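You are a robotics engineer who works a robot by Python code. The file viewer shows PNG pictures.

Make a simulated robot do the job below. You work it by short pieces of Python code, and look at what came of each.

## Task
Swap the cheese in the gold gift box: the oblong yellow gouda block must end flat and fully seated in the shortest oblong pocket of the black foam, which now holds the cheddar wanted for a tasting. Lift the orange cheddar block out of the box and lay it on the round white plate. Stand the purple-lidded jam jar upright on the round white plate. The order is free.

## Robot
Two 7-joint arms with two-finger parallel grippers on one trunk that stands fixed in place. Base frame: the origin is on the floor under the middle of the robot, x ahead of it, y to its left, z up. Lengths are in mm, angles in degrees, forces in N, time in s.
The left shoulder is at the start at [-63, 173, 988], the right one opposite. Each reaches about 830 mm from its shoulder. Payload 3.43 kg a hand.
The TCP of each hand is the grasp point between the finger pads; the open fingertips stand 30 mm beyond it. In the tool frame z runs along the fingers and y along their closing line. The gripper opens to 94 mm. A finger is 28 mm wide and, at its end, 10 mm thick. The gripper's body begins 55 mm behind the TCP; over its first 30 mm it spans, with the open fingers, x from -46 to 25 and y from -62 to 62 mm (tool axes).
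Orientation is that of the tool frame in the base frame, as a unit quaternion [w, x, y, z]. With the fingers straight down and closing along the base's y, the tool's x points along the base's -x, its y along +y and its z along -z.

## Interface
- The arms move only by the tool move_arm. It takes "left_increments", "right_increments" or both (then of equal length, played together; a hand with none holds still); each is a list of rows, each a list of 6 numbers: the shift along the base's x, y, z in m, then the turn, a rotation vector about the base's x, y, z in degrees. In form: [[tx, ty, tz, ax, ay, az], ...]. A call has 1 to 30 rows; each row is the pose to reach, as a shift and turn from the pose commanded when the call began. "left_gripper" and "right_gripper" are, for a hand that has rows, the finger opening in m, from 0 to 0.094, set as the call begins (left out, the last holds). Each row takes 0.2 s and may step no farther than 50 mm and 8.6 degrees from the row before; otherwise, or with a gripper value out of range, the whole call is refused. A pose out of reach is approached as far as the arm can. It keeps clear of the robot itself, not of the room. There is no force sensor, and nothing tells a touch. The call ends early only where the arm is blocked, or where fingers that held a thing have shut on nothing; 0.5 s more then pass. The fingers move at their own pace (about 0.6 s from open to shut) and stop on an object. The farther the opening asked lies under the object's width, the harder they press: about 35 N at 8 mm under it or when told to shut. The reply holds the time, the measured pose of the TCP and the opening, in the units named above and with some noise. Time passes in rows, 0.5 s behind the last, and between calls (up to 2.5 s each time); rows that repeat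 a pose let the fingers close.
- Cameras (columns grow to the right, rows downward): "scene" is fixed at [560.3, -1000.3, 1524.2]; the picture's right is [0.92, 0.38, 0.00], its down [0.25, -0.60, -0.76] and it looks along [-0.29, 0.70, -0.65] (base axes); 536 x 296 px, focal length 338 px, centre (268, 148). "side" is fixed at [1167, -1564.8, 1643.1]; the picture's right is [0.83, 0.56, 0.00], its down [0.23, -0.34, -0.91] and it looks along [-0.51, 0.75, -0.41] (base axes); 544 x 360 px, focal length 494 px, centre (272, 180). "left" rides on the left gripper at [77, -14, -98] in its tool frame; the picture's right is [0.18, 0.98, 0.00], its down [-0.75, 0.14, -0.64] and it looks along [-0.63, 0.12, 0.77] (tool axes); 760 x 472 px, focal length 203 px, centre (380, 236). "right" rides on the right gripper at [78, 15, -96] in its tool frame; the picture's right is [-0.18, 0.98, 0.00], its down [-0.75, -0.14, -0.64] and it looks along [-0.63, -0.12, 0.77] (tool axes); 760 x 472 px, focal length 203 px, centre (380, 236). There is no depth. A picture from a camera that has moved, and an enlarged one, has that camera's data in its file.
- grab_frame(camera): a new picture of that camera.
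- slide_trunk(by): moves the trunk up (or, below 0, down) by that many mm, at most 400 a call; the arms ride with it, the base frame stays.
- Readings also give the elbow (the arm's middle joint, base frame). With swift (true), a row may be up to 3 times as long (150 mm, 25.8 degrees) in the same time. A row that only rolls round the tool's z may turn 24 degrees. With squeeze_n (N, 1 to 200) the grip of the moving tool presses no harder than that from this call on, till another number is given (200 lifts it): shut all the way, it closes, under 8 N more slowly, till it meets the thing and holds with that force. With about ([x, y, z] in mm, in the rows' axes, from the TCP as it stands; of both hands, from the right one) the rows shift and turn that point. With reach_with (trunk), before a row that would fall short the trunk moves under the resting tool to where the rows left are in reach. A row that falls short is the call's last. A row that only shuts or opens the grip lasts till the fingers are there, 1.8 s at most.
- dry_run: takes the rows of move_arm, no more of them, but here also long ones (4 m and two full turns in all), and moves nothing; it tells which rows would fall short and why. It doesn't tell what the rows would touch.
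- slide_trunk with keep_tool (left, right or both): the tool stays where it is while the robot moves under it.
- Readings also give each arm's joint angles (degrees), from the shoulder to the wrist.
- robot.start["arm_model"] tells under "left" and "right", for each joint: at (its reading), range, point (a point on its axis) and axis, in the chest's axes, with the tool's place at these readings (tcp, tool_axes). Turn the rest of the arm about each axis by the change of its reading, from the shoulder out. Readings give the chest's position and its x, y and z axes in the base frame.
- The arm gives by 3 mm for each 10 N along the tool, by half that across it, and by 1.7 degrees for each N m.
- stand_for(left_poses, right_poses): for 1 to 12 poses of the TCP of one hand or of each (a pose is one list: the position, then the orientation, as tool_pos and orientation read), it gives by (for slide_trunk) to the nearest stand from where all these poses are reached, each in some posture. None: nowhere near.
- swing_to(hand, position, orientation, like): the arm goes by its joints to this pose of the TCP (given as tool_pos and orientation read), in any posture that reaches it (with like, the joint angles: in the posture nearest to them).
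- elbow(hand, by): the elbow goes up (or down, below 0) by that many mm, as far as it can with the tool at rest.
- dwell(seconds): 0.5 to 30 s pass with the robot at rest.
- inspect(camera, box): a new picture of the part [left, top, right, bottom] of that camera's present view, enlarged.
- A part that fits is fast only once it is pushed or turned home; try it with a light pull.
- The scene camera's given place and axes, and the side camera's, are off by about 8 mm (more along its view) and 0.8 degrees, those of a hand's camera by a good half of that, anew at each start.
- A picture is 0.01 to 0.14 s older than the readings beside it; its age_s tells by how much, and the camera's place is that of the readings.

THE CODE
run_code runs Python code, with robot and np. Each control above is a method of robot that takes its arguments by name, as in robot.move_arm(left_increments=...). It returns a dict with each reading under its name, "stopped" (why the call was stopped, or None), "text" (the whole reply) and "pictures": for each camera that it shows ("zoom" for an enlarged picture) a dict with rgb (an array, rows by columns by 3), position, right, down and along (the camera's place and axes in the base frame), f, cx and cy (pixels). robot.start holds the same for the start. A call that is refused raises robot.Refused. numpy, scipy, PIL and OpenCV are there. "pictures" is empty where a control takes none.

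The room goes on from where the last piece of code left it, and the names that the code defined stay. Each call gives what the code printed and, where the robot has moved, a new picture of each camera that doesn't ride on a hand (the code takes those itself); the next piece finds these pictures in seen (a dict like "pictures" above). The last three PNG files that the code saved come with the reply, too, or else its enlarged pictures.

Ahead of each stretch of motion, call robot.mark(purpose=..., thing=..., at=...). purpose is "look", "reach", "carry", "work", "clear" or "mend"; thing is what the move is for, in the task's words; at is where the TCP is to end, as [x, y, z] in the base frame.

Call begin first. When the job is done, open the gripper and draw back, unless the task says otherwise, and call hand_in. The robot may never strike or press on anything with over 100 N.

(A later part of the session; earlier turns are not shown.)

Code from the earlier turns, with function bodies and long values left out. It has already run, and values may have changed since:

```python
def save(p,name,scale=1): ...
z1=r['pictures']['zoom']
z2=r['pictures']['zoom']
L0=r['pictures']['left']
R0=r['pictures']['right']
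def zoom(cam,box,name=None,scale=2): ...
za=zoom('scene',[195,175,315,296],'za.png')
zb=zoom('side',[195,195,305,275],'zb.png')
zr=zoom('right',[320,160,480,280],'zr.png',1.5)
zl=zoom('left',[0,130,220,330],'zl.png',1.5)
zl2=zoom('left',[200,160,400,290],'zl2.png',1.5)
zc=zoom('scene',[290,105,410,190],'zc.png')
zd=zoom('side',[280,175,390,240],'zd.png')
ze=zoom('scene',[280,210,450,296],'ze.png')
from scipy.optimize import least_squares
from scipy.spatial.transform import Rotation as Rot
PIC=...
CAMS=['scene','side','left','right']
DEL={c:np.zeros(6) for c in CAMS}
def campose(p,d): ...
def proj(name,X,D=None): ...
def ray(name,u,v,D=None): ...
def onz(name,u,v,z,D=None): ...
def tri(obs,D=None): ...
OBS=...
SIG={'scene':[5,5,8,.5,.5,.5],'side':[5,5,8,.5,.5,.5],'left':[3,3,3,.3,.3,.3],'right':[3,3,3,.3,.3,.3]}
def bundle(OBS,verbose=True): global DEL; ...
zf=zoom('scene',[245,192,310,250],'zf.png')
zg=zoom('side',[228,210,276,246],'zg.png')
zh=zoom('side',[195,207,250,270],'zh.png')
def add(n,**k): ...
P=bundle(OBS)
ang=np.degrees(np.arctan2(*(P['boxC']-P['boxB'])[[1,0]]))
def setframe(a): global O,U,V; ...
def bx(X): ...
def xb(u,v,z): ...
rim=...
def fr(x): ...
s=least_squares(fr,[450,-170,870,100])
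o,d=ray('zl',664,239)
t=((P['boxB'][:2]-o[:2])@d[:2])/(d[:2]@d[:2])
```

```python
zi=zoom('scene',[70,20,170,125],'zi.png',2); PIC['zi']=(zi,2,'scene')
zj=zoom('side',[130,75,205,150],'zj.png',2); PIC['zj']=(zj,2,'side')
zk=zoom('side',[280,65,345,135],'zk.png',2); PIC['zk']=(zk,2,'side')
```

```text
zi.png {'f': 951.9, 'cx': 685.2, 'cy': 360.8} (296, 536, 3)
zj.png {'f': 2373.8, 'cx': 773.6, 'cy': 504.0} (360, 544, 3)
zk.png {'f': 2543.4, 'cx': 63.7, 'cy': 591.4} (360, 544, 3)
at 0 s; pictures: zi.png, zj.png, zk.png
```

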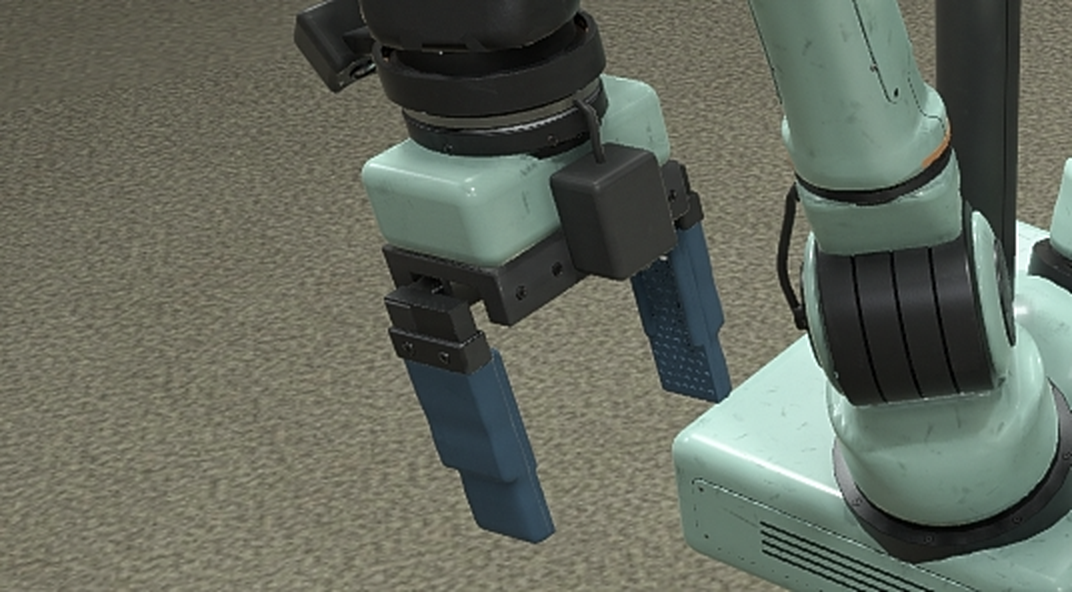

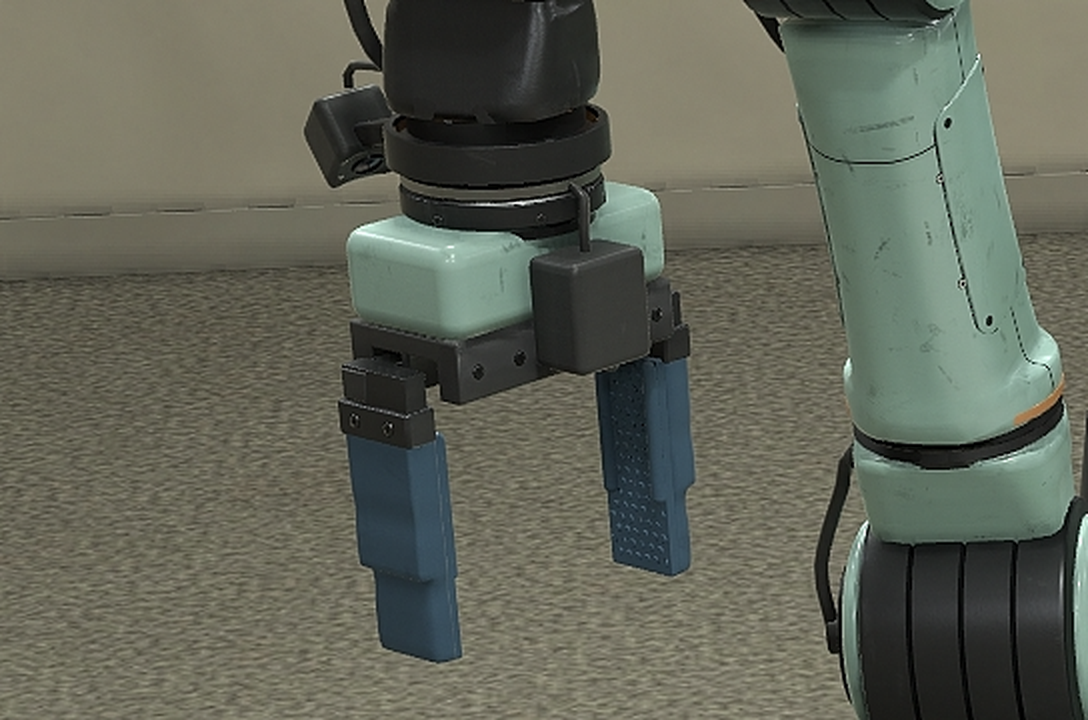

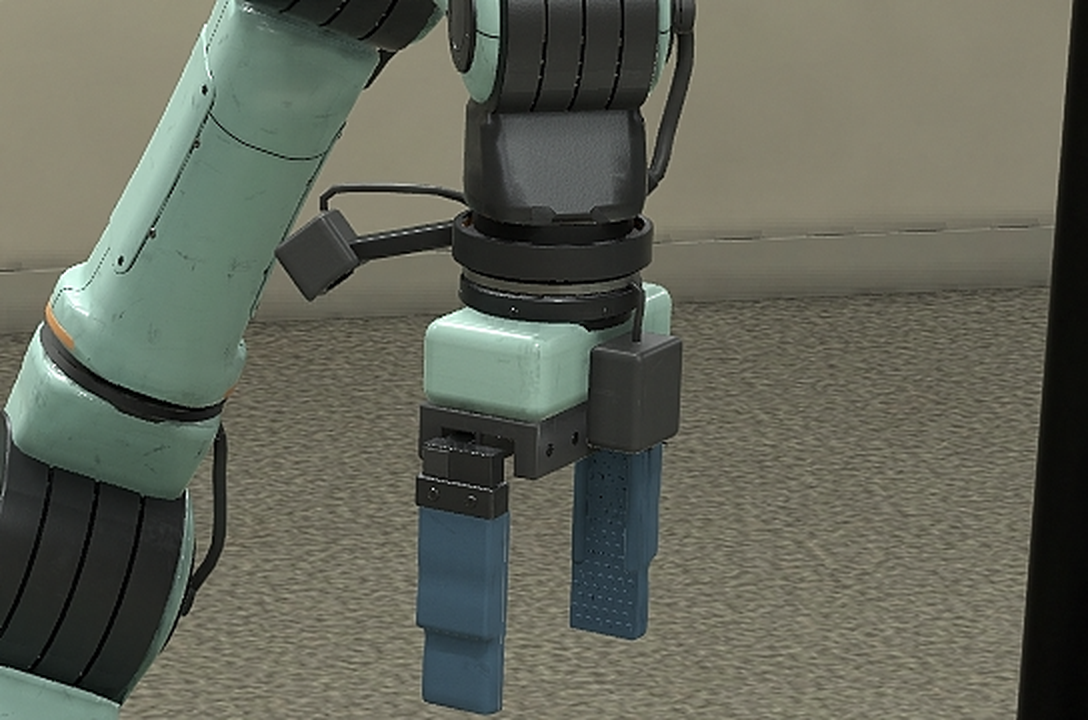

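```python
T0=np.array(robot.start['right_tool_pos'])
G={'rail_bot':{'zi':(510,325),'zj':(460,404)},'rail_top':{'zi':(498,268),'zj':(457,346)},'tip_near_in':{'zi':(554,534),'zj':(461,657)},'tip_near_out':{'zi':(540,543),'zj':(441,662)},'tip_near_out2':{'zi':(479,527),'zj':(383,648)},'tip_far_in':{'zi':(719,402),'zj':(673,576)},'tip_far_in2':{'zi':(664,390),'zj':(614,563)},
'clamp_bot':{'zi':(474,375),'zj':(418,449)},'step':{'zi':(514,483),'zj':(425,582)},'screw1':{'zi':(521,292),'zj':(478,372)},'screw2':{'zi':(558,269),'zj':(520,358)},'screw4':{'zi':(673,194),'zj':(657,314)},'fs1':{'zi':(408,347),'zj':(355,420)},'fs2':{'zi':(444,356),'zj':(388,428)}}
for n,o in G.items():
    X=tri(o); print(n,(X-T0).round(1),[(proj(k,X)-o[k]).round(1) for k in o])
def quat(yaw):
    R=Rot.from_euler('z',yaw,degrees=True)*Rot.from_quat([0,1,0,0]); x,y,z,w=R.as_quat(); return [w,x,y,z]
poses=[list(xb(98,54,946))+quat(-44.5),list(xb(98,54,1040))+quat(-44.5),list(xb(117,-47,904))+quat(-44.5),list(xb(117,-47,1040))+quat(-44.5),[246,-531,912]+quat(0),[500,-160,910]+quat(0),[500,-160,1000]+quat(0)]
print(np.array(poses))
print(robot.stand_for(right_poses=[[float(a) for a in p] for p in poses])['text'])
rows=[list((np.array(p[:3])-T0)/1000)+[0,0,y] for p,y in zip(poses,[-44.5]*4+[0,0,0])]
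print(robot.dry_run(right_increments=[[float(a) for a in r] for r in rows])['text'])
```

```text
rail_bot [ 16.4 -46.9  51.2] [array([-0.4,  0. ]), array([0.4, 0. ])]
rail_top [  8.5 -38.1  66.6] [array([-1.9,  0.1]), array([1.9, 0.2])]
tip_near_in [ 11.2 -51.9 -33.1] [array([ 0.9, -0.1]), array([-1. , -0.1])]
tip_near_out [ 10.  -58.7 -33. ] [array([-0.6,  0.1]), array([0.6, 0. ])]
tip_near_out2 [-19.4 -57.4 -34.8] [array([ 1.2, -0. ]), array([-1.3, -0.2])]
tip_far_in [  5.7  50.9 -35.3] [array([ 0., -0.]), array([-0.,  0.])]
tip_far_in2 [-22.1  50.9 -36.2] [array([-0.1,  0. ]), array([ 0.1, -0. ])]
clamp_bot [ 13.2 -63.9  40.3] [array([ 1.9, -0. ]), array([-1.9, -0.3])]
step [ 10.4 -62.   -5. ] [array([-2.1,  0.1]), array([2.2, 0.2])]
screw1 [ 17.2 -38.9  59.9] [array([-0.4,  0. ]), array([0.4, 0. ])]
screw2 [ 18.5 -21.8  60.6] [array([-0.6,  0.1]), array([ 0.6, -0. ])]
screw4 [15.7 42.8 59.9] [array([-1.1,  0.4]), array([ 1.3, -0.3])]
fs1 [-14.4 -63.7  44.7] [array([0.8, 0. ]), array([-0.7, -0.2])]
fs2 [  1.3 -64.   44.9] [array([-0.1, -0. ]), array([0.1, 0. ])]
[[ 404.53 -560.02  946.      0.      0.38    0.93    0.  ]
 [ 404.53 -560.02 1040.      0.      0.38    0.93    0.  ]
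 [ 347.29 -645.38  904.      0.      0.38    0.93    0.  ]
 [ 347.29 -645.38 1040.      0.      0.38    0.93    0.  ]
 [ 246.   -531.    912.      0.      0.      1.      0.  ]
 [ 500.   -160.    910.      0.      0.      1.      0.  ]
 [ 500.   -160.   1000.      0.      0.      1.      0.  ]]
by: None
right hand would fall short: row 1, 2, 3, 4, 5 (row 1: the arm is stretched; short by 7.0 mm and 1.0 degrees; another posture of the arm reaches the last pose; with reach_with the robot looks for a place from which the rows are in reach)
at 0 s; pictures: scene, side
```

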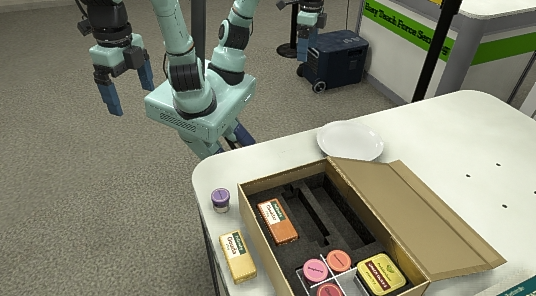

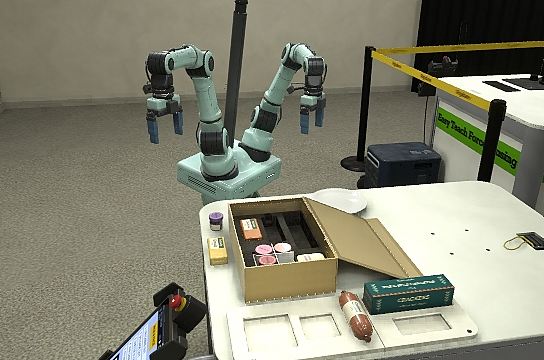

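```python
def Rtool(yaw,tilt=0):
    # tilt>0: fingertips lean outward (away from camera side)
    return Rot.from_euler('z',yaw,degrees=True)*Rot.from_euler('y',-tilt,degrees=True)*Rot.from_quat([0,1,0,0])
def Q(R): x,y,z,w=R.as_quat(); return [float(w),float(x),float(y),float(z)]
def pose(X,yaw,tilt=0): return [float(a) for a in X]+Q(Rtool(yaw,tilt))
print(Rtool(-44.5,10).as_matrix())
for nm,X in [('ched',xb(98,54,946)),('ched up',xb(98,54,1025)),('gou',xb(117,-47,904)),('gou up',xb(117,-47,1025)),('ched u80',xb(80,54,946)),('ched u80 +25',xb(80,54,971)),('gou u99',xb(99,-47,904))]:
    for t in (0,10,20):
        print(nm,t,robot.stand_for(right_poses=[pose(X,-44.5,t)])['text'])
AM=robot.start['arm_model']['right']
def fk(q,chest_p,chest_ax):
    R=np.eye(3);t=np.zeros(3); pts=[]
    for i in range(7):
        a=np.array(AM['axis'][i]);a/=np.linalg.norm(a);p=np.array(AM['point'][i])
        pts.append(R@p+t)
        Ri=Rot.from_rotvec(a*np.radians(q[i]-AM['at'][i])).as_matrix()
        t=t+R@(p-Ri@p);R=R@Ri
    C=np.array(chest_ax).T
    return C@(R@np.array(AM['tcp'])+t)+chest_p, C@R@np.array(AM['tool_axes']).T,[C@p+chest_p for p in pts]
CP=np.array(robot.start['chest position']);CA=robot.start['chest axes']
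X,R,pts=fk(AM['at'],CP,CA);print(X,R,np.array(pts))
q=list(AM['at']);
for e in (2,10,20,30,40):
    q[3]=e;X,R,pts=fk(q,CP,CA);print(e,np.linalg.norm(pts[5]-pts[1]))
```

```text
[[-0.7   0.7   0.12]
 [ 0.69  0.71 -0.12]
 [-0.17 -0.   -0.98]]
ched 0 by: None
ched 10 by: None
ched 20 by: 0.0
ched up 0 by: None
ched up 10 by: None
ched up 20 by: 0.0
gou 0 by: None
gou 10 by: None
gou 20 by: 0.0
gou up 0 by: None
gou up 10 by: None
gou up 20 by: None
ched u80 0 by: None
ched u80 10 by: 0.0
ched u80 20 by: 0.0
ched u80 +25 0 by: None
ched u80 +25 10 by: 0.0
ched u80 +25 20 by: 0.0
gou u99 0 by: None
gou u99 10 by: 0.0
gou u99 20 by: 0.0
[  54.41 -526.23 1153.21] [[-1. -0. -0.]
 [-0.  1.  0.]
 [ 0.  0. -1.]] [[ -85.86 -119.2   841.05]
 [ -62.99 -173.39  987.78]
 [ -61.52 -186.28 1083.6 ]
 [ -45.69 -249.27 1302.68]
 [ -14.96 -336.66 1344.46]
 [  54.35 -526.33 1358.16]
 [  54.39 -526.23 1288.22]]
2 621.2132499848287
10 623.8974314381186
20 622.9848206959388
30 617.3384542071598
40 607.0015913361976
at 0 s; pictures: scene, side
```

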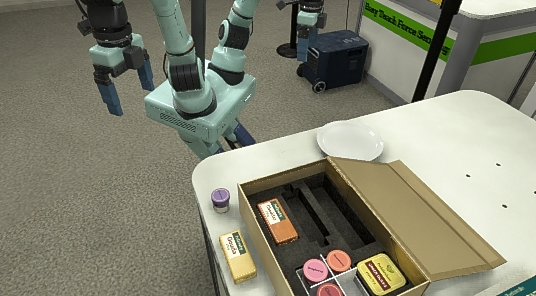

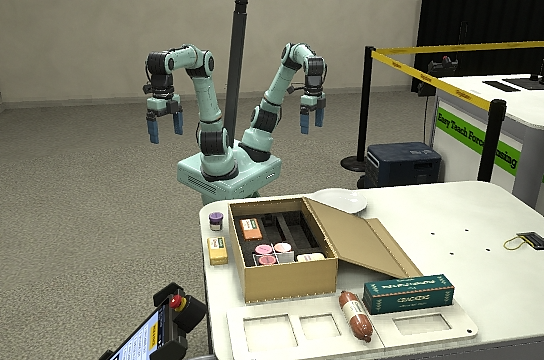

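```python
zm=zoom('right',[160,180,400,370],'zm.png',1.5); PIC['zm']=(zm,1.5,'right')
zn=zoom('right',[400,150,600,340],'zn.png',1.5); PIC['zn']=(zn,1.5,'right')
for t in (8,10,12,15):
    rows=[]
    for u,v,z in [(95,54,1005),(95,54,918.5),(114,-52,877),(95,-52,1000)]:
        R=Rtool(-44.5,t); X=xb(u,v,z)-30*R.as_matrix()[:,2]
        rows.append([float(a) for a in list((X-T0)/1000)+list((R*Rtool(0).inv()).as_rotvec(degrees=True))])
    print(t,robot.dry_run(right_increments=rows)['text'])
```

```text
zm.png {'f': 504.9, 'cx': 628.4, 'cy': 139.1} (472, 760, 3)
zn.png {'f': 504.9, 'cx': 81.9, 'cy': 213.6} (472, 760, 3)
8 every row is in reach
10 every row is in reach
12 every row is in reach
15 every row is in reach
at 0 s; pictures: scene, side, zm.png, zn.png
```

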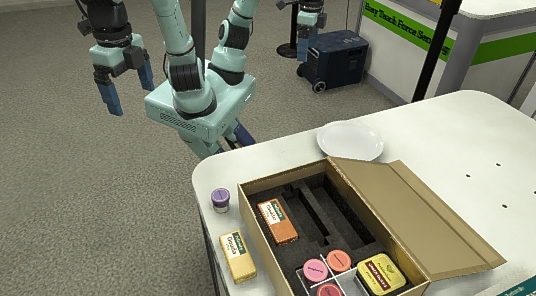

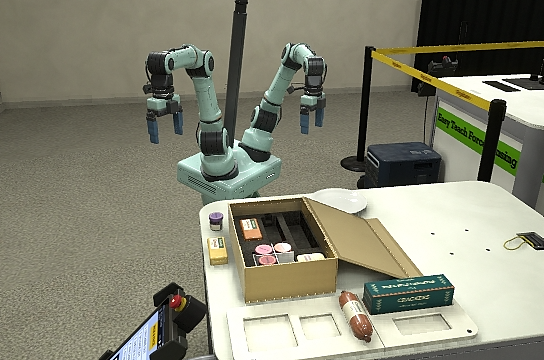

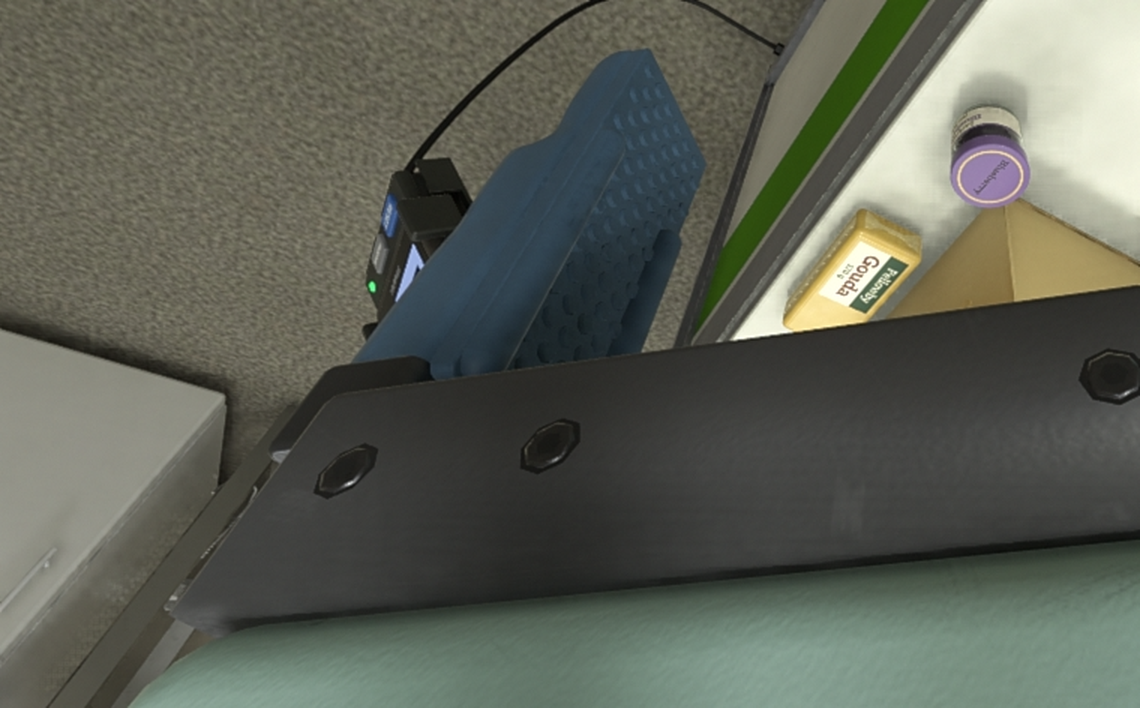

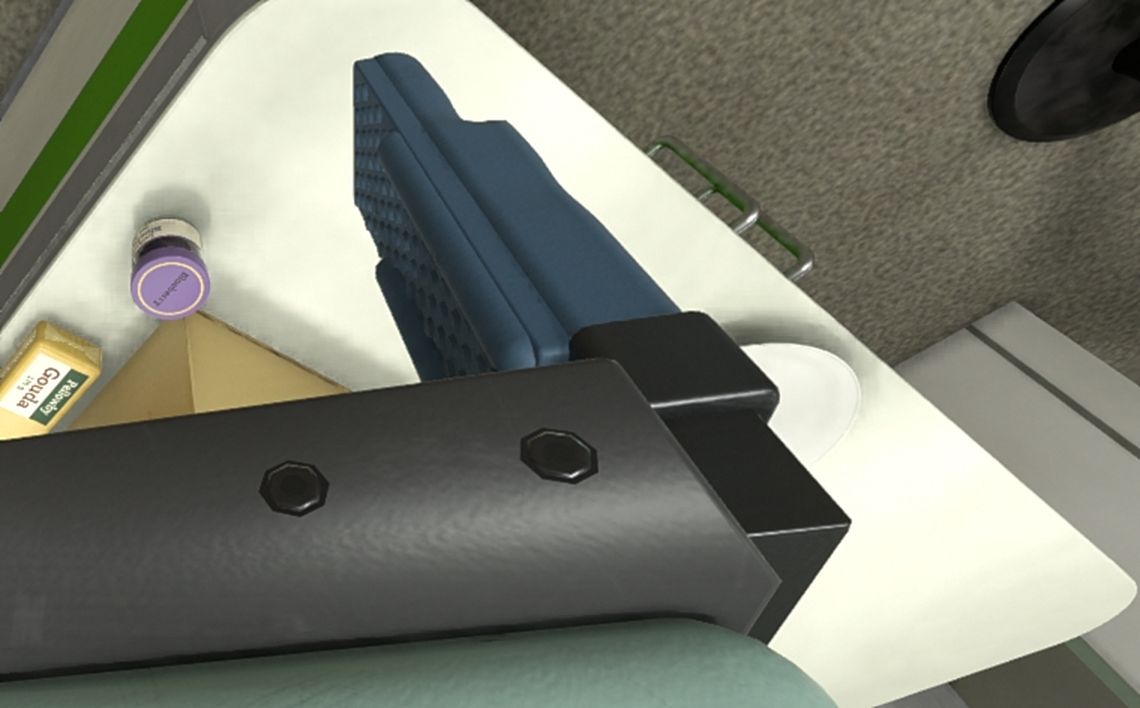

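```python
def toolR(q): return Rot.from_quat([q[1],q[2],q[3],q[0]])
RT0=toolR(robot.start['right_orientation']).as_matrix()
def toolray(n,u,v,T=T0,RT=RT0,D=None):
    o,d=ray(n,u,v,D); return RT.T@(o-T),RT.T@d
def onax(o,d,ax,val): return o+d*(val-o[ax])/d[ax]
D0={c:np.zeros(6) for c in CAMS}
for D in (D0,DEL):
  print('--')
  for nm,n,u,v,z in [('tipL near','zm',650,50,30),('tipL far','zm',705,162,30),('tipR near','zn',355,63,30),('tipR far','zn',355,203,30),('railL','zm',331,395,-55),('railR','zn',616,358,-55),('s1','zm',346,471,-62),('s2','zm',550,445,-62),('s3','zn',294,488,-62),('s4','zn',559,456,-62),('clampR','zn',705,311,-42),('clampL','zm',331,368,-42)]:
    print(nm,onax(*toolray(n,u,v,D=D),2,z).round(1))
# rounded box silhouette fit
from scipy.spatial import ConvexHull
sph=np.array([[np.cos(a)*np.cos(b),np.sin(a)*np.cos(b),np.sin(b)] for a in np.linspace(0,np.pi/2,6) for b in np.linspace(0,np.pi/2,6)])
def rbox(c,yaw,L,W,H,r,R=None):
    pts=np.concatenate([(np.array([L/2-r,W/2-r,H/2-r])+r*sph)*[i,j,k] for i in(-1,1) for j in(-1,1) for k in(-1,1)])
    pts[:,2]-=H/2
    R=R or Rot.from_euler('z',yaw,degrees=True)
    return R.apply(pts)+c
def sdist(n,pts,uv):
    h=ConvexHull(proj(n,pts)); return (np.asarray(uv)@h.equations[:,:2].T+h.equations[:,2]).max(1)
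silG={'za':[(410,281),(457,268),(470,290),(500,360),(535,440),(546,470),(545,495),(500,517),(445,536),(430,520),(395,420),(362,320),(360,302)],
'zh':[(460,346),(550,340),(567,355),(585,455),(606,565),(609,630),(595,651),(500,663),(415,671),(400,652),(385,545),(372,430),(371,370),(385,354)],
'zr':[(325,449),(370,467),(414,489),(419,515),(412,540),(370,590),(199,630),(203,598),(255,525),(305,462)]}
def fg(x): 
    pts=rbox(np.array([x[0],x[1],882.3]),*x[2:]); return np.concatenate([sdist(n,pts,silG[n]) for n in silG])
s=least_squares(fg,[347,-645,-45,115,50,30,4],diff_step=1e-4); print(s.x,bx([s.x[0],s.x[1],0]),s.fun.round(1)); GB=s.x
```

```text
--
tipL near [ 21.5 -51.6  30. ]
tipL far [ -5.1 -51.4  30. ]
tipR near [22.5 45.  30. ]
tipR far [-5.8 45.2 30. ]
railL [ 31.5 -52.  -55. ]
railR [ 32.4  44.9 -55. ]
s1 [ 29.3 -47.4 -62. ]
s2 [ 29.7 -27.9 -62. ]
s3 [ 30.2  18.9 -62. ]
s4 [ 30.4  38.1 -62. ]
clampR [ 23.4  61.1 -42. ]
clampL [ 21.8 -68.5 -42. ]
--
tipL near [ 20.1 -49.9  30. ]
tipL far [ -6.6 -49.8  30. ]
tipR near [20.8 47.1 30. ]
tipR far [-7.6 47.3 30. ]
railL [ 29.6 -51.2 -55. ]
railR [ 30.1  47.3 -55. ]
s1 [ 27.2 -46.8 -62. ]
s2 [ 27.5 -27.  -62. ]
s3 [ 27.8  20.7 -62. ]
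s4 [ 27.9  40.4 -62. ]
clampR [ 21.1  63.6 -42. ]
clampL [ 20.1 -67.6 -42. ]
[ 347.07 -645.42  -44.94  113.27   51.66   27.86    4.75] [116.87 -47.18   0.  ] [ 0.2 -1.2 -1.9 -1.2  0.3  0.7  0.2  1.2 -0.6 -2.6 -2.5 -2.1 -1.   1.2
 -0.4  0.7 -0.2  0.1  0.1 -2.5 -0.3  0.3 -0.6  1.  -0.  -1.6 -0.2 -0.7
  1.3  1.1 -0.1  0.   2.7  1.3  2.3  4.   3.9]
at 0 s; pictures: none, as the robot has not moved
```

```python
PIC['l0']=(L0,1.5,'left'); PIC['r0']=(R0,1.5,'right')
TL0=np.array(robot.start['left_tool_pos']); RL0=toolR(robot.start['left_orientation']).as_matrix()
POSES={'R0':(T0,RT0),'L0':(TL0,RL0)}
# (pose, picture, feature, sx, sy, uv)
GO=[('R0','zm','tip',1,-1,(650,50)),('R0','zm','tip',-1,-1,(705,162)),('R0','zn','tip',1,1,(355,63)),('R0','zn','tip',-1,1,(355,203)),
('R0','zm','rail',1,-1,(331,395)),('R0','zn','rail',1,1,(616,358)),('R0','zm','s1',1,-1,(346,471)),('R0','zm','s2',1,-1,(550,445)),('R0','zn','s2',1,1,(294,488)),('R0','zn','s1',1,1,(559,456)),
('R0','zi','tip',-1,-1,(554,534)),('R0','zj','tip',-1,-1,(461,657)),('R0','zi','tip',-1,1,(719,402)),('R0','zj','tip',-1,1,(673,576)),('R0','zi','tip',1,1,(664,390)),('R0','zj','tip',1,1,(614,563)),
('R0','zi','s1',-1,-1,(521,292)),('R0','zj','s1',-1,-1,(478,372)),('R0','zi','s2',-1,-1,(558,269)),('R0','zj','s2',-1,-1,(520,358)),('R0','zi','s1',-1,1,(673,194)),('R0','zj','s1',-1,1,(657,314)),('R0','zi','rail',-1,-1,(510,325)),('R0','zj','rail',-1,-1,(460,404)),
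('L0','zk','s1',-1,-1,(550,451)),('L0','zk','s2',-1,-1,(575,438)),('L0','zk','rail',-1,-1,(527,479)),('L0','zk','tip',-1,1,(637,639)),('L0','zk','tip',1,1,(570,627)),('L0','zk','tip',-1,-1,(502,710)),
('L0','l0','s1',1,-1,(400,441)),('L0','l0','s2',1,-1,(494,451)),('L0','l0','s2',1,1,(700,472)),('L0','l0','s1',1,1,(775,481)),('L0','zl2','tip',1,-1,(663,117)),('L0','zl2','tip',-1,-1,(665,300)),('L0','zl2','rail',1,-1,(313,596)),('L0','l0','tip',1,1,(679,308)),('L0','l0','tip',-1,1,(658,350))]
GP=np.array([13.5,47.5,30, 22,50,-55, 22,43,-62,24.])
def gfeat(g,f,sx,sy):
    b={'tip':g[0:3],'rail':g[3:6],'s1':g[6:9],'s2':np.array([g[6],g[9],g[8]])}[f]; return b*[sx,sy,1]
def bundle(OBS,verbose=True):
    global DEL,GP
    names=list(OBS)
    x0=np.concatenate([DEL[c] for c in CAMS]+[GP]+[tri(OBS[n]) for n in names])
    def f(x):
        D={c:x[6*i:6*i+6] for i,c in enumerate(CAMS)}; g=x[24:34]
        res=[D[c]/np.array(SIG[c]) for c in CAMS]+[[(g[2]-30)/0.5,(g[1]-47.3)/0.7]]
        for ps,pn,ft,sx,sy,uv in GO:
            T,R=POSES[ps]; res.append((proj(pn,T+R@gfeat(g,ft,sx,sy),D)-uv)/2.0)
        for i,n in enumerate(names):
            X=x[34+3*i:37+3*i]
            for pn,uv in OBS[n].items(): res.append((proj(pn,X,D)-uv)/1.5)
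        return np.concatenate(res)
    s=least_squares(f,x0,loss='soft_l1',f_scale=2)
    DEL={c:s.x[6*i:6*i+6] for i,c in enumerate(CAMS)}; GP=s.x[24:34]
    P={n:s.x[34+3*i:37+3*i] for i,n in enumerate(names)}
    if verbose:
        for c in CAMS: print(c,DEL[c].round(2))
        print('GP',GP); print([(pn,ft,(proj(pn,POSES[ps][0]+POSES[ps][1]@gfeat(GP,ft,sx,sy))-uv).round(0).tolist()) for ps,pn,ft,sx,sy,uv in GO])
        for n in names: print(n,P[n].round(1),{pn:(proj(pn,P[n])-uv).round(1).tolist() for pn,uv in OBS[n].items()})
    return P
P=bundle(OBS)
```

```text
scene [ 3.76 -6.74 10.09 -0.38  0.12 -0.04]
side [ 2.39 -3.17  6.6   0.25 -0.08 -0.03]
left [-2.32 -3.68 -1.99  0.13 -0.35  0.06]
right [ 4.88  6.41  5.67  0.31 -0.18  0.37]
GP [ 13.69  48.03  30.01  23.81  47.48 -55.38  24.57  39.43 -64.21  21.63]
[('zm', 'tip', [-0.0, -1.0]), ('zm', 'tip', [2.0, 4.0]), ('zn', 'tip', [-0.0, 1.0]), ('zn', 'tip', [-0.0, -3.0]), ('zm', 'rail', [0.0, 1.0]), ('zn', 'rail', [0.0, 1.0]), ('zm', 's1', [-0.0, -2.0]), ('zm', 's2', [-0.0, -0.0]), ('zn', 's2', [0.0, 0.0]), ('zn', 's1', [-0.0, -0.0]), ('zi', 'tip', [1.0, -3.0]), ('zj', 'tip', [0.0, 0.0]), ('zi', 'tip', [1.0, 1.0]), ('zj', 'tip', [0.0, 0.0]), ('zi', 'tip', [0.0, -1.0]), ('zj', 'tip', [0.0, -2.0]), ('zi', 's1', [-0.0, -0.0]), ('zj', 's1', [-0.0, -1.0]), ('zi', 's2', [-1.0, -0.0]), ('zj', 's2', [-1.0, 0.0]), ('zi', 's1', [-0.0, 1.0]), ('zj', 's1', [-0.0, -0.0]), ('zi', 'rail', [-0.0, 1.0]), ('zj', 'rail', [-0.0, 1.0]), ('zk', 's1', [-1.0, -1.0]), ('zk', 's2', [-0.0, 0.0]), ('zk', 'rail', [7.0, 1.0]), ('zk', 'tip', [-2.0, 1.0]), ('zk', 'tip', [0.0, 0.0]), ('zk', 'tip', [-1.0, 0.0]), ('l0', 's1', [0.0, 1.0]), ('l0', 's2', [1.0, 1.0]), ('l0', 's2', [-0.0, 1.0]), ('l0', 's1', [1.0, 0.0]), ('zl2', 'tip', [-1.0, 1.0]), ('zl2',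 'tip', [-0.0, -0.0]), ('zl2', 'rail', [0.0, -1.0]), ('l0', 'tip', [-1.0, -1.0]), ('l0', 'tip', [-1.0, -0.0])]
jar [ 246.7 -530.5  908.3] {'za': [-1.0, -0.9], 'zb': [-0.8, 1.5], 'zr': [1.3, 1.2]}
boxA [ 296.9 -528.7  965.8] {'za': [-1.1, 0.6], 'zb': [0.9, -0.3]}
boxB [ 458.9 -364.2  962.7] {'zc': [0.2, 2.2], 'zd': [-0.1, -2.2], 'zl': [0.5, -0.3]}
boxC [ 707.6 -607.8  964.5] {'ze': [0.9, -0.3], 'zl': [-0.1, -1.4], 'z2': [-2.2, -0.3]}
g1 [ 325.3 -596.   887. ] {'za': [-0.0, 2.1], 'zb': [0.6, -0.3], 'zr': [-2.0, -1.3], 'zf': [0.1, -0.7], 'zh': [0.6, -0.5]}
g2 [ 365.7 -636.7  886.6] {'za': [0.9, 0.2], 'zb': [-1.3, 0.1], 'zr': [0.9, 0.2], 'zh': [0.1, -0.1]}
g3 [ 338.5 -663.4  886.4] {'za': [-0.4, 0.2], 'zb': [0.1, 0.0], 'zr': [0.2, 0.1], 'zh': [0.0, -0.0]}
g4 [ 297.7 -621.9  886.6] {'za': [-0.4, -0.7], 'zb': [0.9, -0.3], 'zr': [-2.7, -0.9], 'zh': [0.8, 0.2]}
g5 [ 314.8 -605.8  887. ] {'za': [-0.3, 1.4], 'zb': [-0.2, 0.1], 'zr': [0.5, 0.2], 'zf': [-0.0, -0.4], 'zh': [0.1, -0.2]}
g6 [ 355.6 -646.6  886.7] {'za': [0.8, 0.0], 'zb': [-1.1, 0.1], 'zr': [0.2, -0.1], 'zh': [0.3, -0.1]}
c1 [ 382.  -511.5  927.9] {'za': [0.2, -0.1], 'zb': [-0.5, 0.4], 'zf': [0.5, -0.4], 'zg': [-0.2, 0.1]}
c2 [ 422.2 -550.8  927. ] {'za': [0.8, -1.3], 'zb': [0.7, 0.4], 'zf': [0.1, 0.2], 'zg': [-0.7, 0.0]}
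c3 [ 396.5 -578.9  927.8] {'za': [-0.5, 0.4], 'zb': [1.3, 0.5], 'zf': [-0.1, -0.0], 'zg': [-0.3, -0.3]}
c4 [ 354.8 -537.9  927.9] {'za': [1.4, 0.2], 'zb': [0.3, 0.8], 'zf': [0.3, -0.7], 'zg': [-0.8, -0.1]}
c5 [ 372.  -521.7  928.1] {'za': [0.1, -0.3], 'zb': [-1.0, 0.8], 'zf': [-0.1, 0.1], 'zg': [0.4, -0.4]}
c6 [ 412.8 -561.7  927.6] {'za': [0.3, -0.2], 'zb': [-0.1, 0.4], 'zf': [-0.3, 0.2], 'zg': [0.2, -0.2]}
straw [ 551.7 -615.3  942.5] {'za': [0.4, -0.6], 'zb': [-0.1, -1.0], 'ze': [0.4, 1.2], 'zl': [0.1, -1.4]}
rasp [ 516. -651.  942.] {'za': [0.3, 0.9], 'zb': [-0.2, 0.1], 'ze': [-0.0, -0.8]}
pl [ 570.3 -568.3  918.8] {'ze': [-4.5, -0.2], 'zl': [-0.3, 3.1], 'zb': [1.9, 1.0]}
pmr [ 520.5 -547.7  918.6] {'ze': [0.1, -1.3], 'zb': [-0.4, 1.9], 'za': [1.3, -0.6], 'zl': [-0.7, -0.5]}
pml [ 486.7 -582.8  919.1] {'ze': [-2.5, 1.0], 'za': [0.3, 1.6], 'zl': [0.4, 1.0], 'zf': [-0.8, -0.1], 'zg': [1.0, -0.7]}
kNR [ 464.1 -580.2  919.5] {'zf': [1.4, -0.9], 'zg': [-1.0, 0.5]}
kNL [ 425.8 -619.3  919.3] {'zf': [-0.1, 0.1], 'zg': [0.1, -0.0]}
kFL [ 341.8 -536.8  919.1] {'zf': [-1.3, 0.8], 'zg': [0.9, -0.4]}
pmFL [ 382.2 -478.9  918.8] {'zf': [-0.0, 0.0], 'zg': [0.0, -0.0]}
ntch [ 498.  -572.5  919.1] {'zf': [0.4, -0.3], 'zg': [-0.3, 0.2]}
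at 0 s; pictures: none, as the robot has not moved
```

```python
from scipy.interpolate import PchipInterpolator
from scipy.spatial.transform import Slerp
SIG={'scene':[8,8,12,.6,.6,.6],'side':[8,8,12,.6,.6,.6],'left':[4.5,4.5,6,.4,.4,.4],'right':[4.5,4.5,6,.4,.4,.4]}
P=bundle(OBS,False); setframe(-44.5)
for n in ['boxA','c1','c2','c3','c4','kNR','kNL','kFL','g1','g3','jar']: print(n,P[n].round(1),bx(P[n]).round(1))
print(DEL,GP)
CMD={'p':T0.copy(),'R':toolR(robot.start['right_orientation'])}
def tcp_from_tip(X,R): return np.asarray(X)-30*R.as_matrix()[:,2]
def plan(wps,n):
    ps=np.array([CMD['p']]+[w[0] for w in wps],float)
    rv=np.array([np.zeros(3)]+[(w[1]*CMD['R'].inv()).as_rotvec(degrees=True) for w in wps])
    d=np.maximum(np.linalg.norm(np.diff(ps,axis=0),axis=1),3*np.linalg.norm(np.diff(rv,axis=0),axis=1))+1e-3
    d=d*np.array([w[2] if len(w)>2 else 1 for w in wps])
    s=np.r_[0,np.cumsum(d)]/d.sum()
    t=np.arange(1,n+1)/n; e=0.5-0.5*np.cos(np.pi*t)
    Y=PchipInterpolator(s,np.c_[(ps-ps[0])@np.array([U,V,[0,0,1]]).T,rv])(e)
    Y[:,:3]=Y[:,:3]@np.array([U,V,[0,0,1]])
    st=np.diff(np.r_[np.zeros((1,6)),Y],axis=0)
    print('max step',np.linalg.norm(st[:,:3],axis=1).max().round(1),np.linalg.norm(st[:,3:],axis=1).max().round(1))
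    Y[:,:3]/=1000
    return Y.tolist()
def go(wps,n,grip=None,**kw):
    global LAST
    rows=plan(wps,n)
    if grip is not None: kw['right_gripper']=grip/1000
    r=robot.move_arm(right_increments=rows,**kw); LAST=r
    CMD['p']=np.array(wps[-1][0],float); CMD['R']=wps[-1][1]
    print('stopped',r['stopped'],'| t',r['t'],'pos',r['right_tool_pos'],'err',(np.array(r['right_tool_pos'])-CMD['p']).round(1),'rot err',(toolR(r['right_orientation'])*CMD['R'].inv()).as_rotvec(degrees=True).round(2),'gap',r['right_finger_gap'],'q',r['right_joint angles'],'chest',r['chest position'])
    if r['stopped']: print(r['text'])
    return r
RG=Rtool(-44.5,10)
H1=tcp_from_tip(xb(80,53.5,1000),RG)
wps=[(np.array([240,-535,1100.]),Rtool(-27,6)),(H1,RG)]
print(robot.dry_run(right_increments=plan(wps,14))['text'])
robot.mark(purpose='reach',thing='orange cheddar block',at=[float(a) for a in tcp_from_tip(xb(96,53.5,922),RG)])
r=go(wps,14,grip=64)
print(r['text']); print(list(r['pictures']))
def snap(name,box=None,cam='right',scale=1.5):
    r=robot.inspect(camera=cam,box=box) if box else robot.grab_frame(camera=cam)
    p=r['pictures']['zoom' if box else cam]; PIC[name]=(p,scale,cam); save(p,name+'.png',scale); return r
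r=snap('a0'); print(r.keys())
```

```text
boxA [ 296.7 -528.5  965.8] [  0.    0.  965.8]
c1 [ 381.9 -511.3  927.9] [ 48.7  72.  927.9]
c2 [ 422.  -550.5  927. ] [104.8  72.1 927. ]
c3 [ 396.3 -578.6  927.8] [106.2  34.1 927.8]
c4 [ 354.7 -537.7  927.9] [ 47.8  34.  927.9]
kNR [ 463.9 -579.9  919.5] [155.3  80.5 919.5]
kNL [ 425.6 -619.1  919.3] [155.4  25.8 919.3]
kFL [ 341.7 -536.7  919.1] [ 37.8  25.7 919.1]
g1 [ 325.2 -595.9  887. ] [ 67.5 -28.  887. ]
g3 [ 338.3 -663.2  886.4] [124.1 -66.9 886.4]
jar [ 246.6 -530.4  908.3] [-34.4 -36.5 908.3]
{'scene': array([ 3.26, -7.77, 10.38, -0.45,  0.14, -0.06]), 'side': array([ 2.15, -4.05,  6.65,  0.22, -0.07, -0.04]), 'left': array([-2.31, -3.61, -1.91,  0.17, -0.35,  0.06]), 'right': array([ 4.86,  6.48,  5.75,  0.33, -0.17,  0.37])} [ 13.68  48.01  30.02  23.75  47.44 -55.37  24.52  39.39 -64.19  21.61]
max step 39.5 5.2
every row is in reach
max step 39.5 5.2
stopped None | t 3.2 pos [386.9, -542.5, 1029.5] err [-0.6  0.3 -0. ] rot err [-0.09  0.12  0.12] gap 63.8 q [33.6, 25.7, 7.8, 45.5, -19.1, 81.8, 12.9] chest [-92.6, 0.1, 992.4]
t: 3.2
left_tool_pos: [295.3, -31.3, 1090.5]
left_orientation: [0.001, 0.0, 1.0, 0.0]
left_finger_gap: 94.1
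left_joint angles: [-45.7, 19.5, -0.1, 81.8, -20.3, 87.1, 46.7]
left_elbow: [84.4, 176.3, 1278.0]
right_tool_pos: [386.9, -542.5, 1029.5]
right_orientation: [0.08, 0.376, 0.922, -0.034]
right_finger_gap: 63.8
right_joint angles: [33.6, 25.7, 7.8, 45.5, -19.1, 81.8, 12.9]
right_elbow: [114.6, -353.8, 1188.9]
right joints allow a turn about the tool's z of: [170.0, -190.0]
trunk travel left (down, up): [-266.0, 70.0]
chest position: [-92.6, 0.1, 992.4]
chest axes: [[0.9881, 0.0, -0.1539], [0.0, 1.0, -0.0001], [0.1539, 0.0001, 0.9881]]
[]
dict_keys(['stopped', 'text', 'taken', 'pictures'])
at 3 s; pictures: scene, side, a0.png
```

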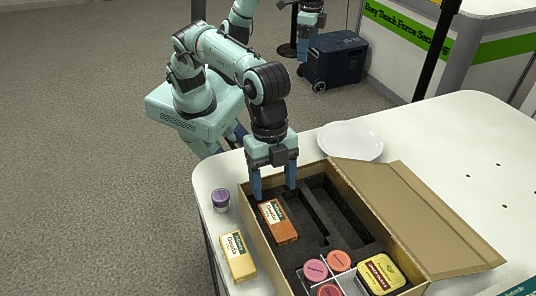

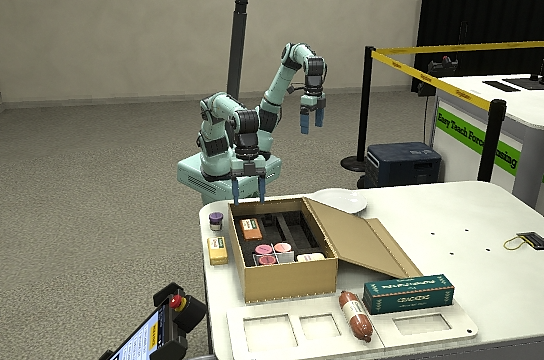

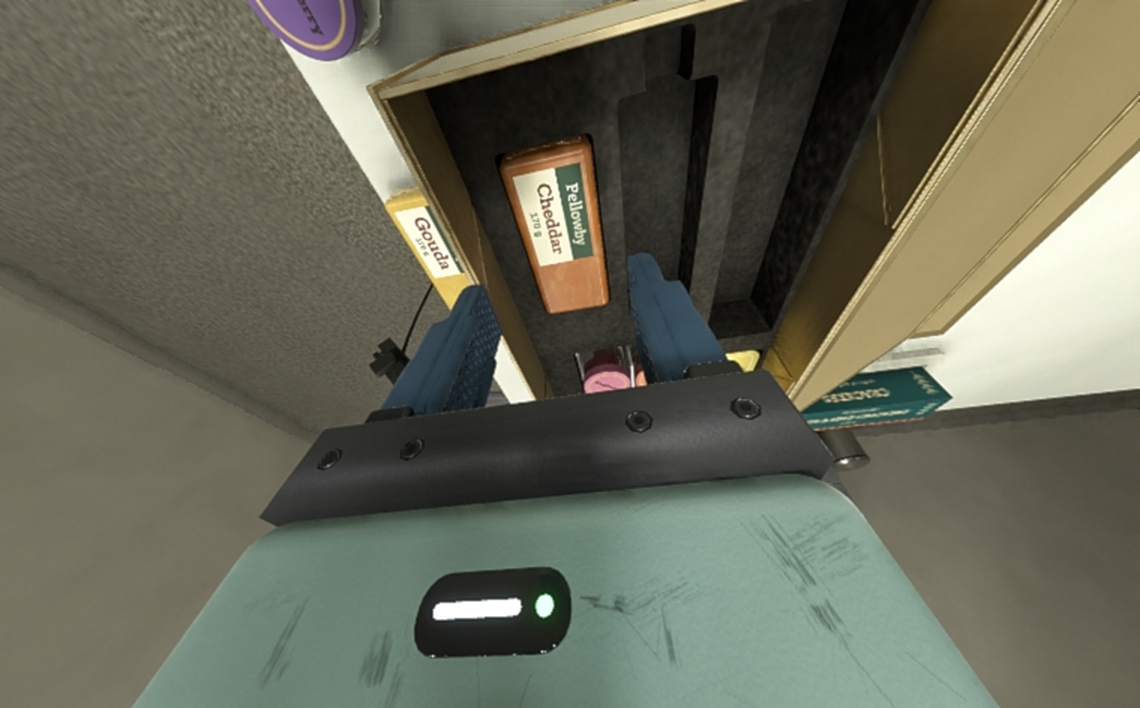

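```python
POSES['R1']=(np.array(LAST['right_tool_pos']),toolR(LAST['right_orientation']).as_matrix())
snap('a1',[235,45,475,220]); snap('a2',[235,130,315,205],'scene',2); snap('a3',[220,145,280,210],'side',2)
for n in ['c1','c2','c3','c4','c5','c6','g3','g4','boxA','kFL','pmFL']: print(n,proj('a1',P[n]).round(0))
```

```text
c1 [700. 253.]
c2 [736. 500.]
c3 [590. 535.]
c4 [515. 290.]
c5 [630. 269.]
c6 [680. 516.]
g3 [304. 566.]
g4 [193. 387.]
boxA [132.  70.]
kFL [464. 230.]
pmFL [803.  69.]
at 3 s; pictures: a1.png, a2.png, a3.png
```

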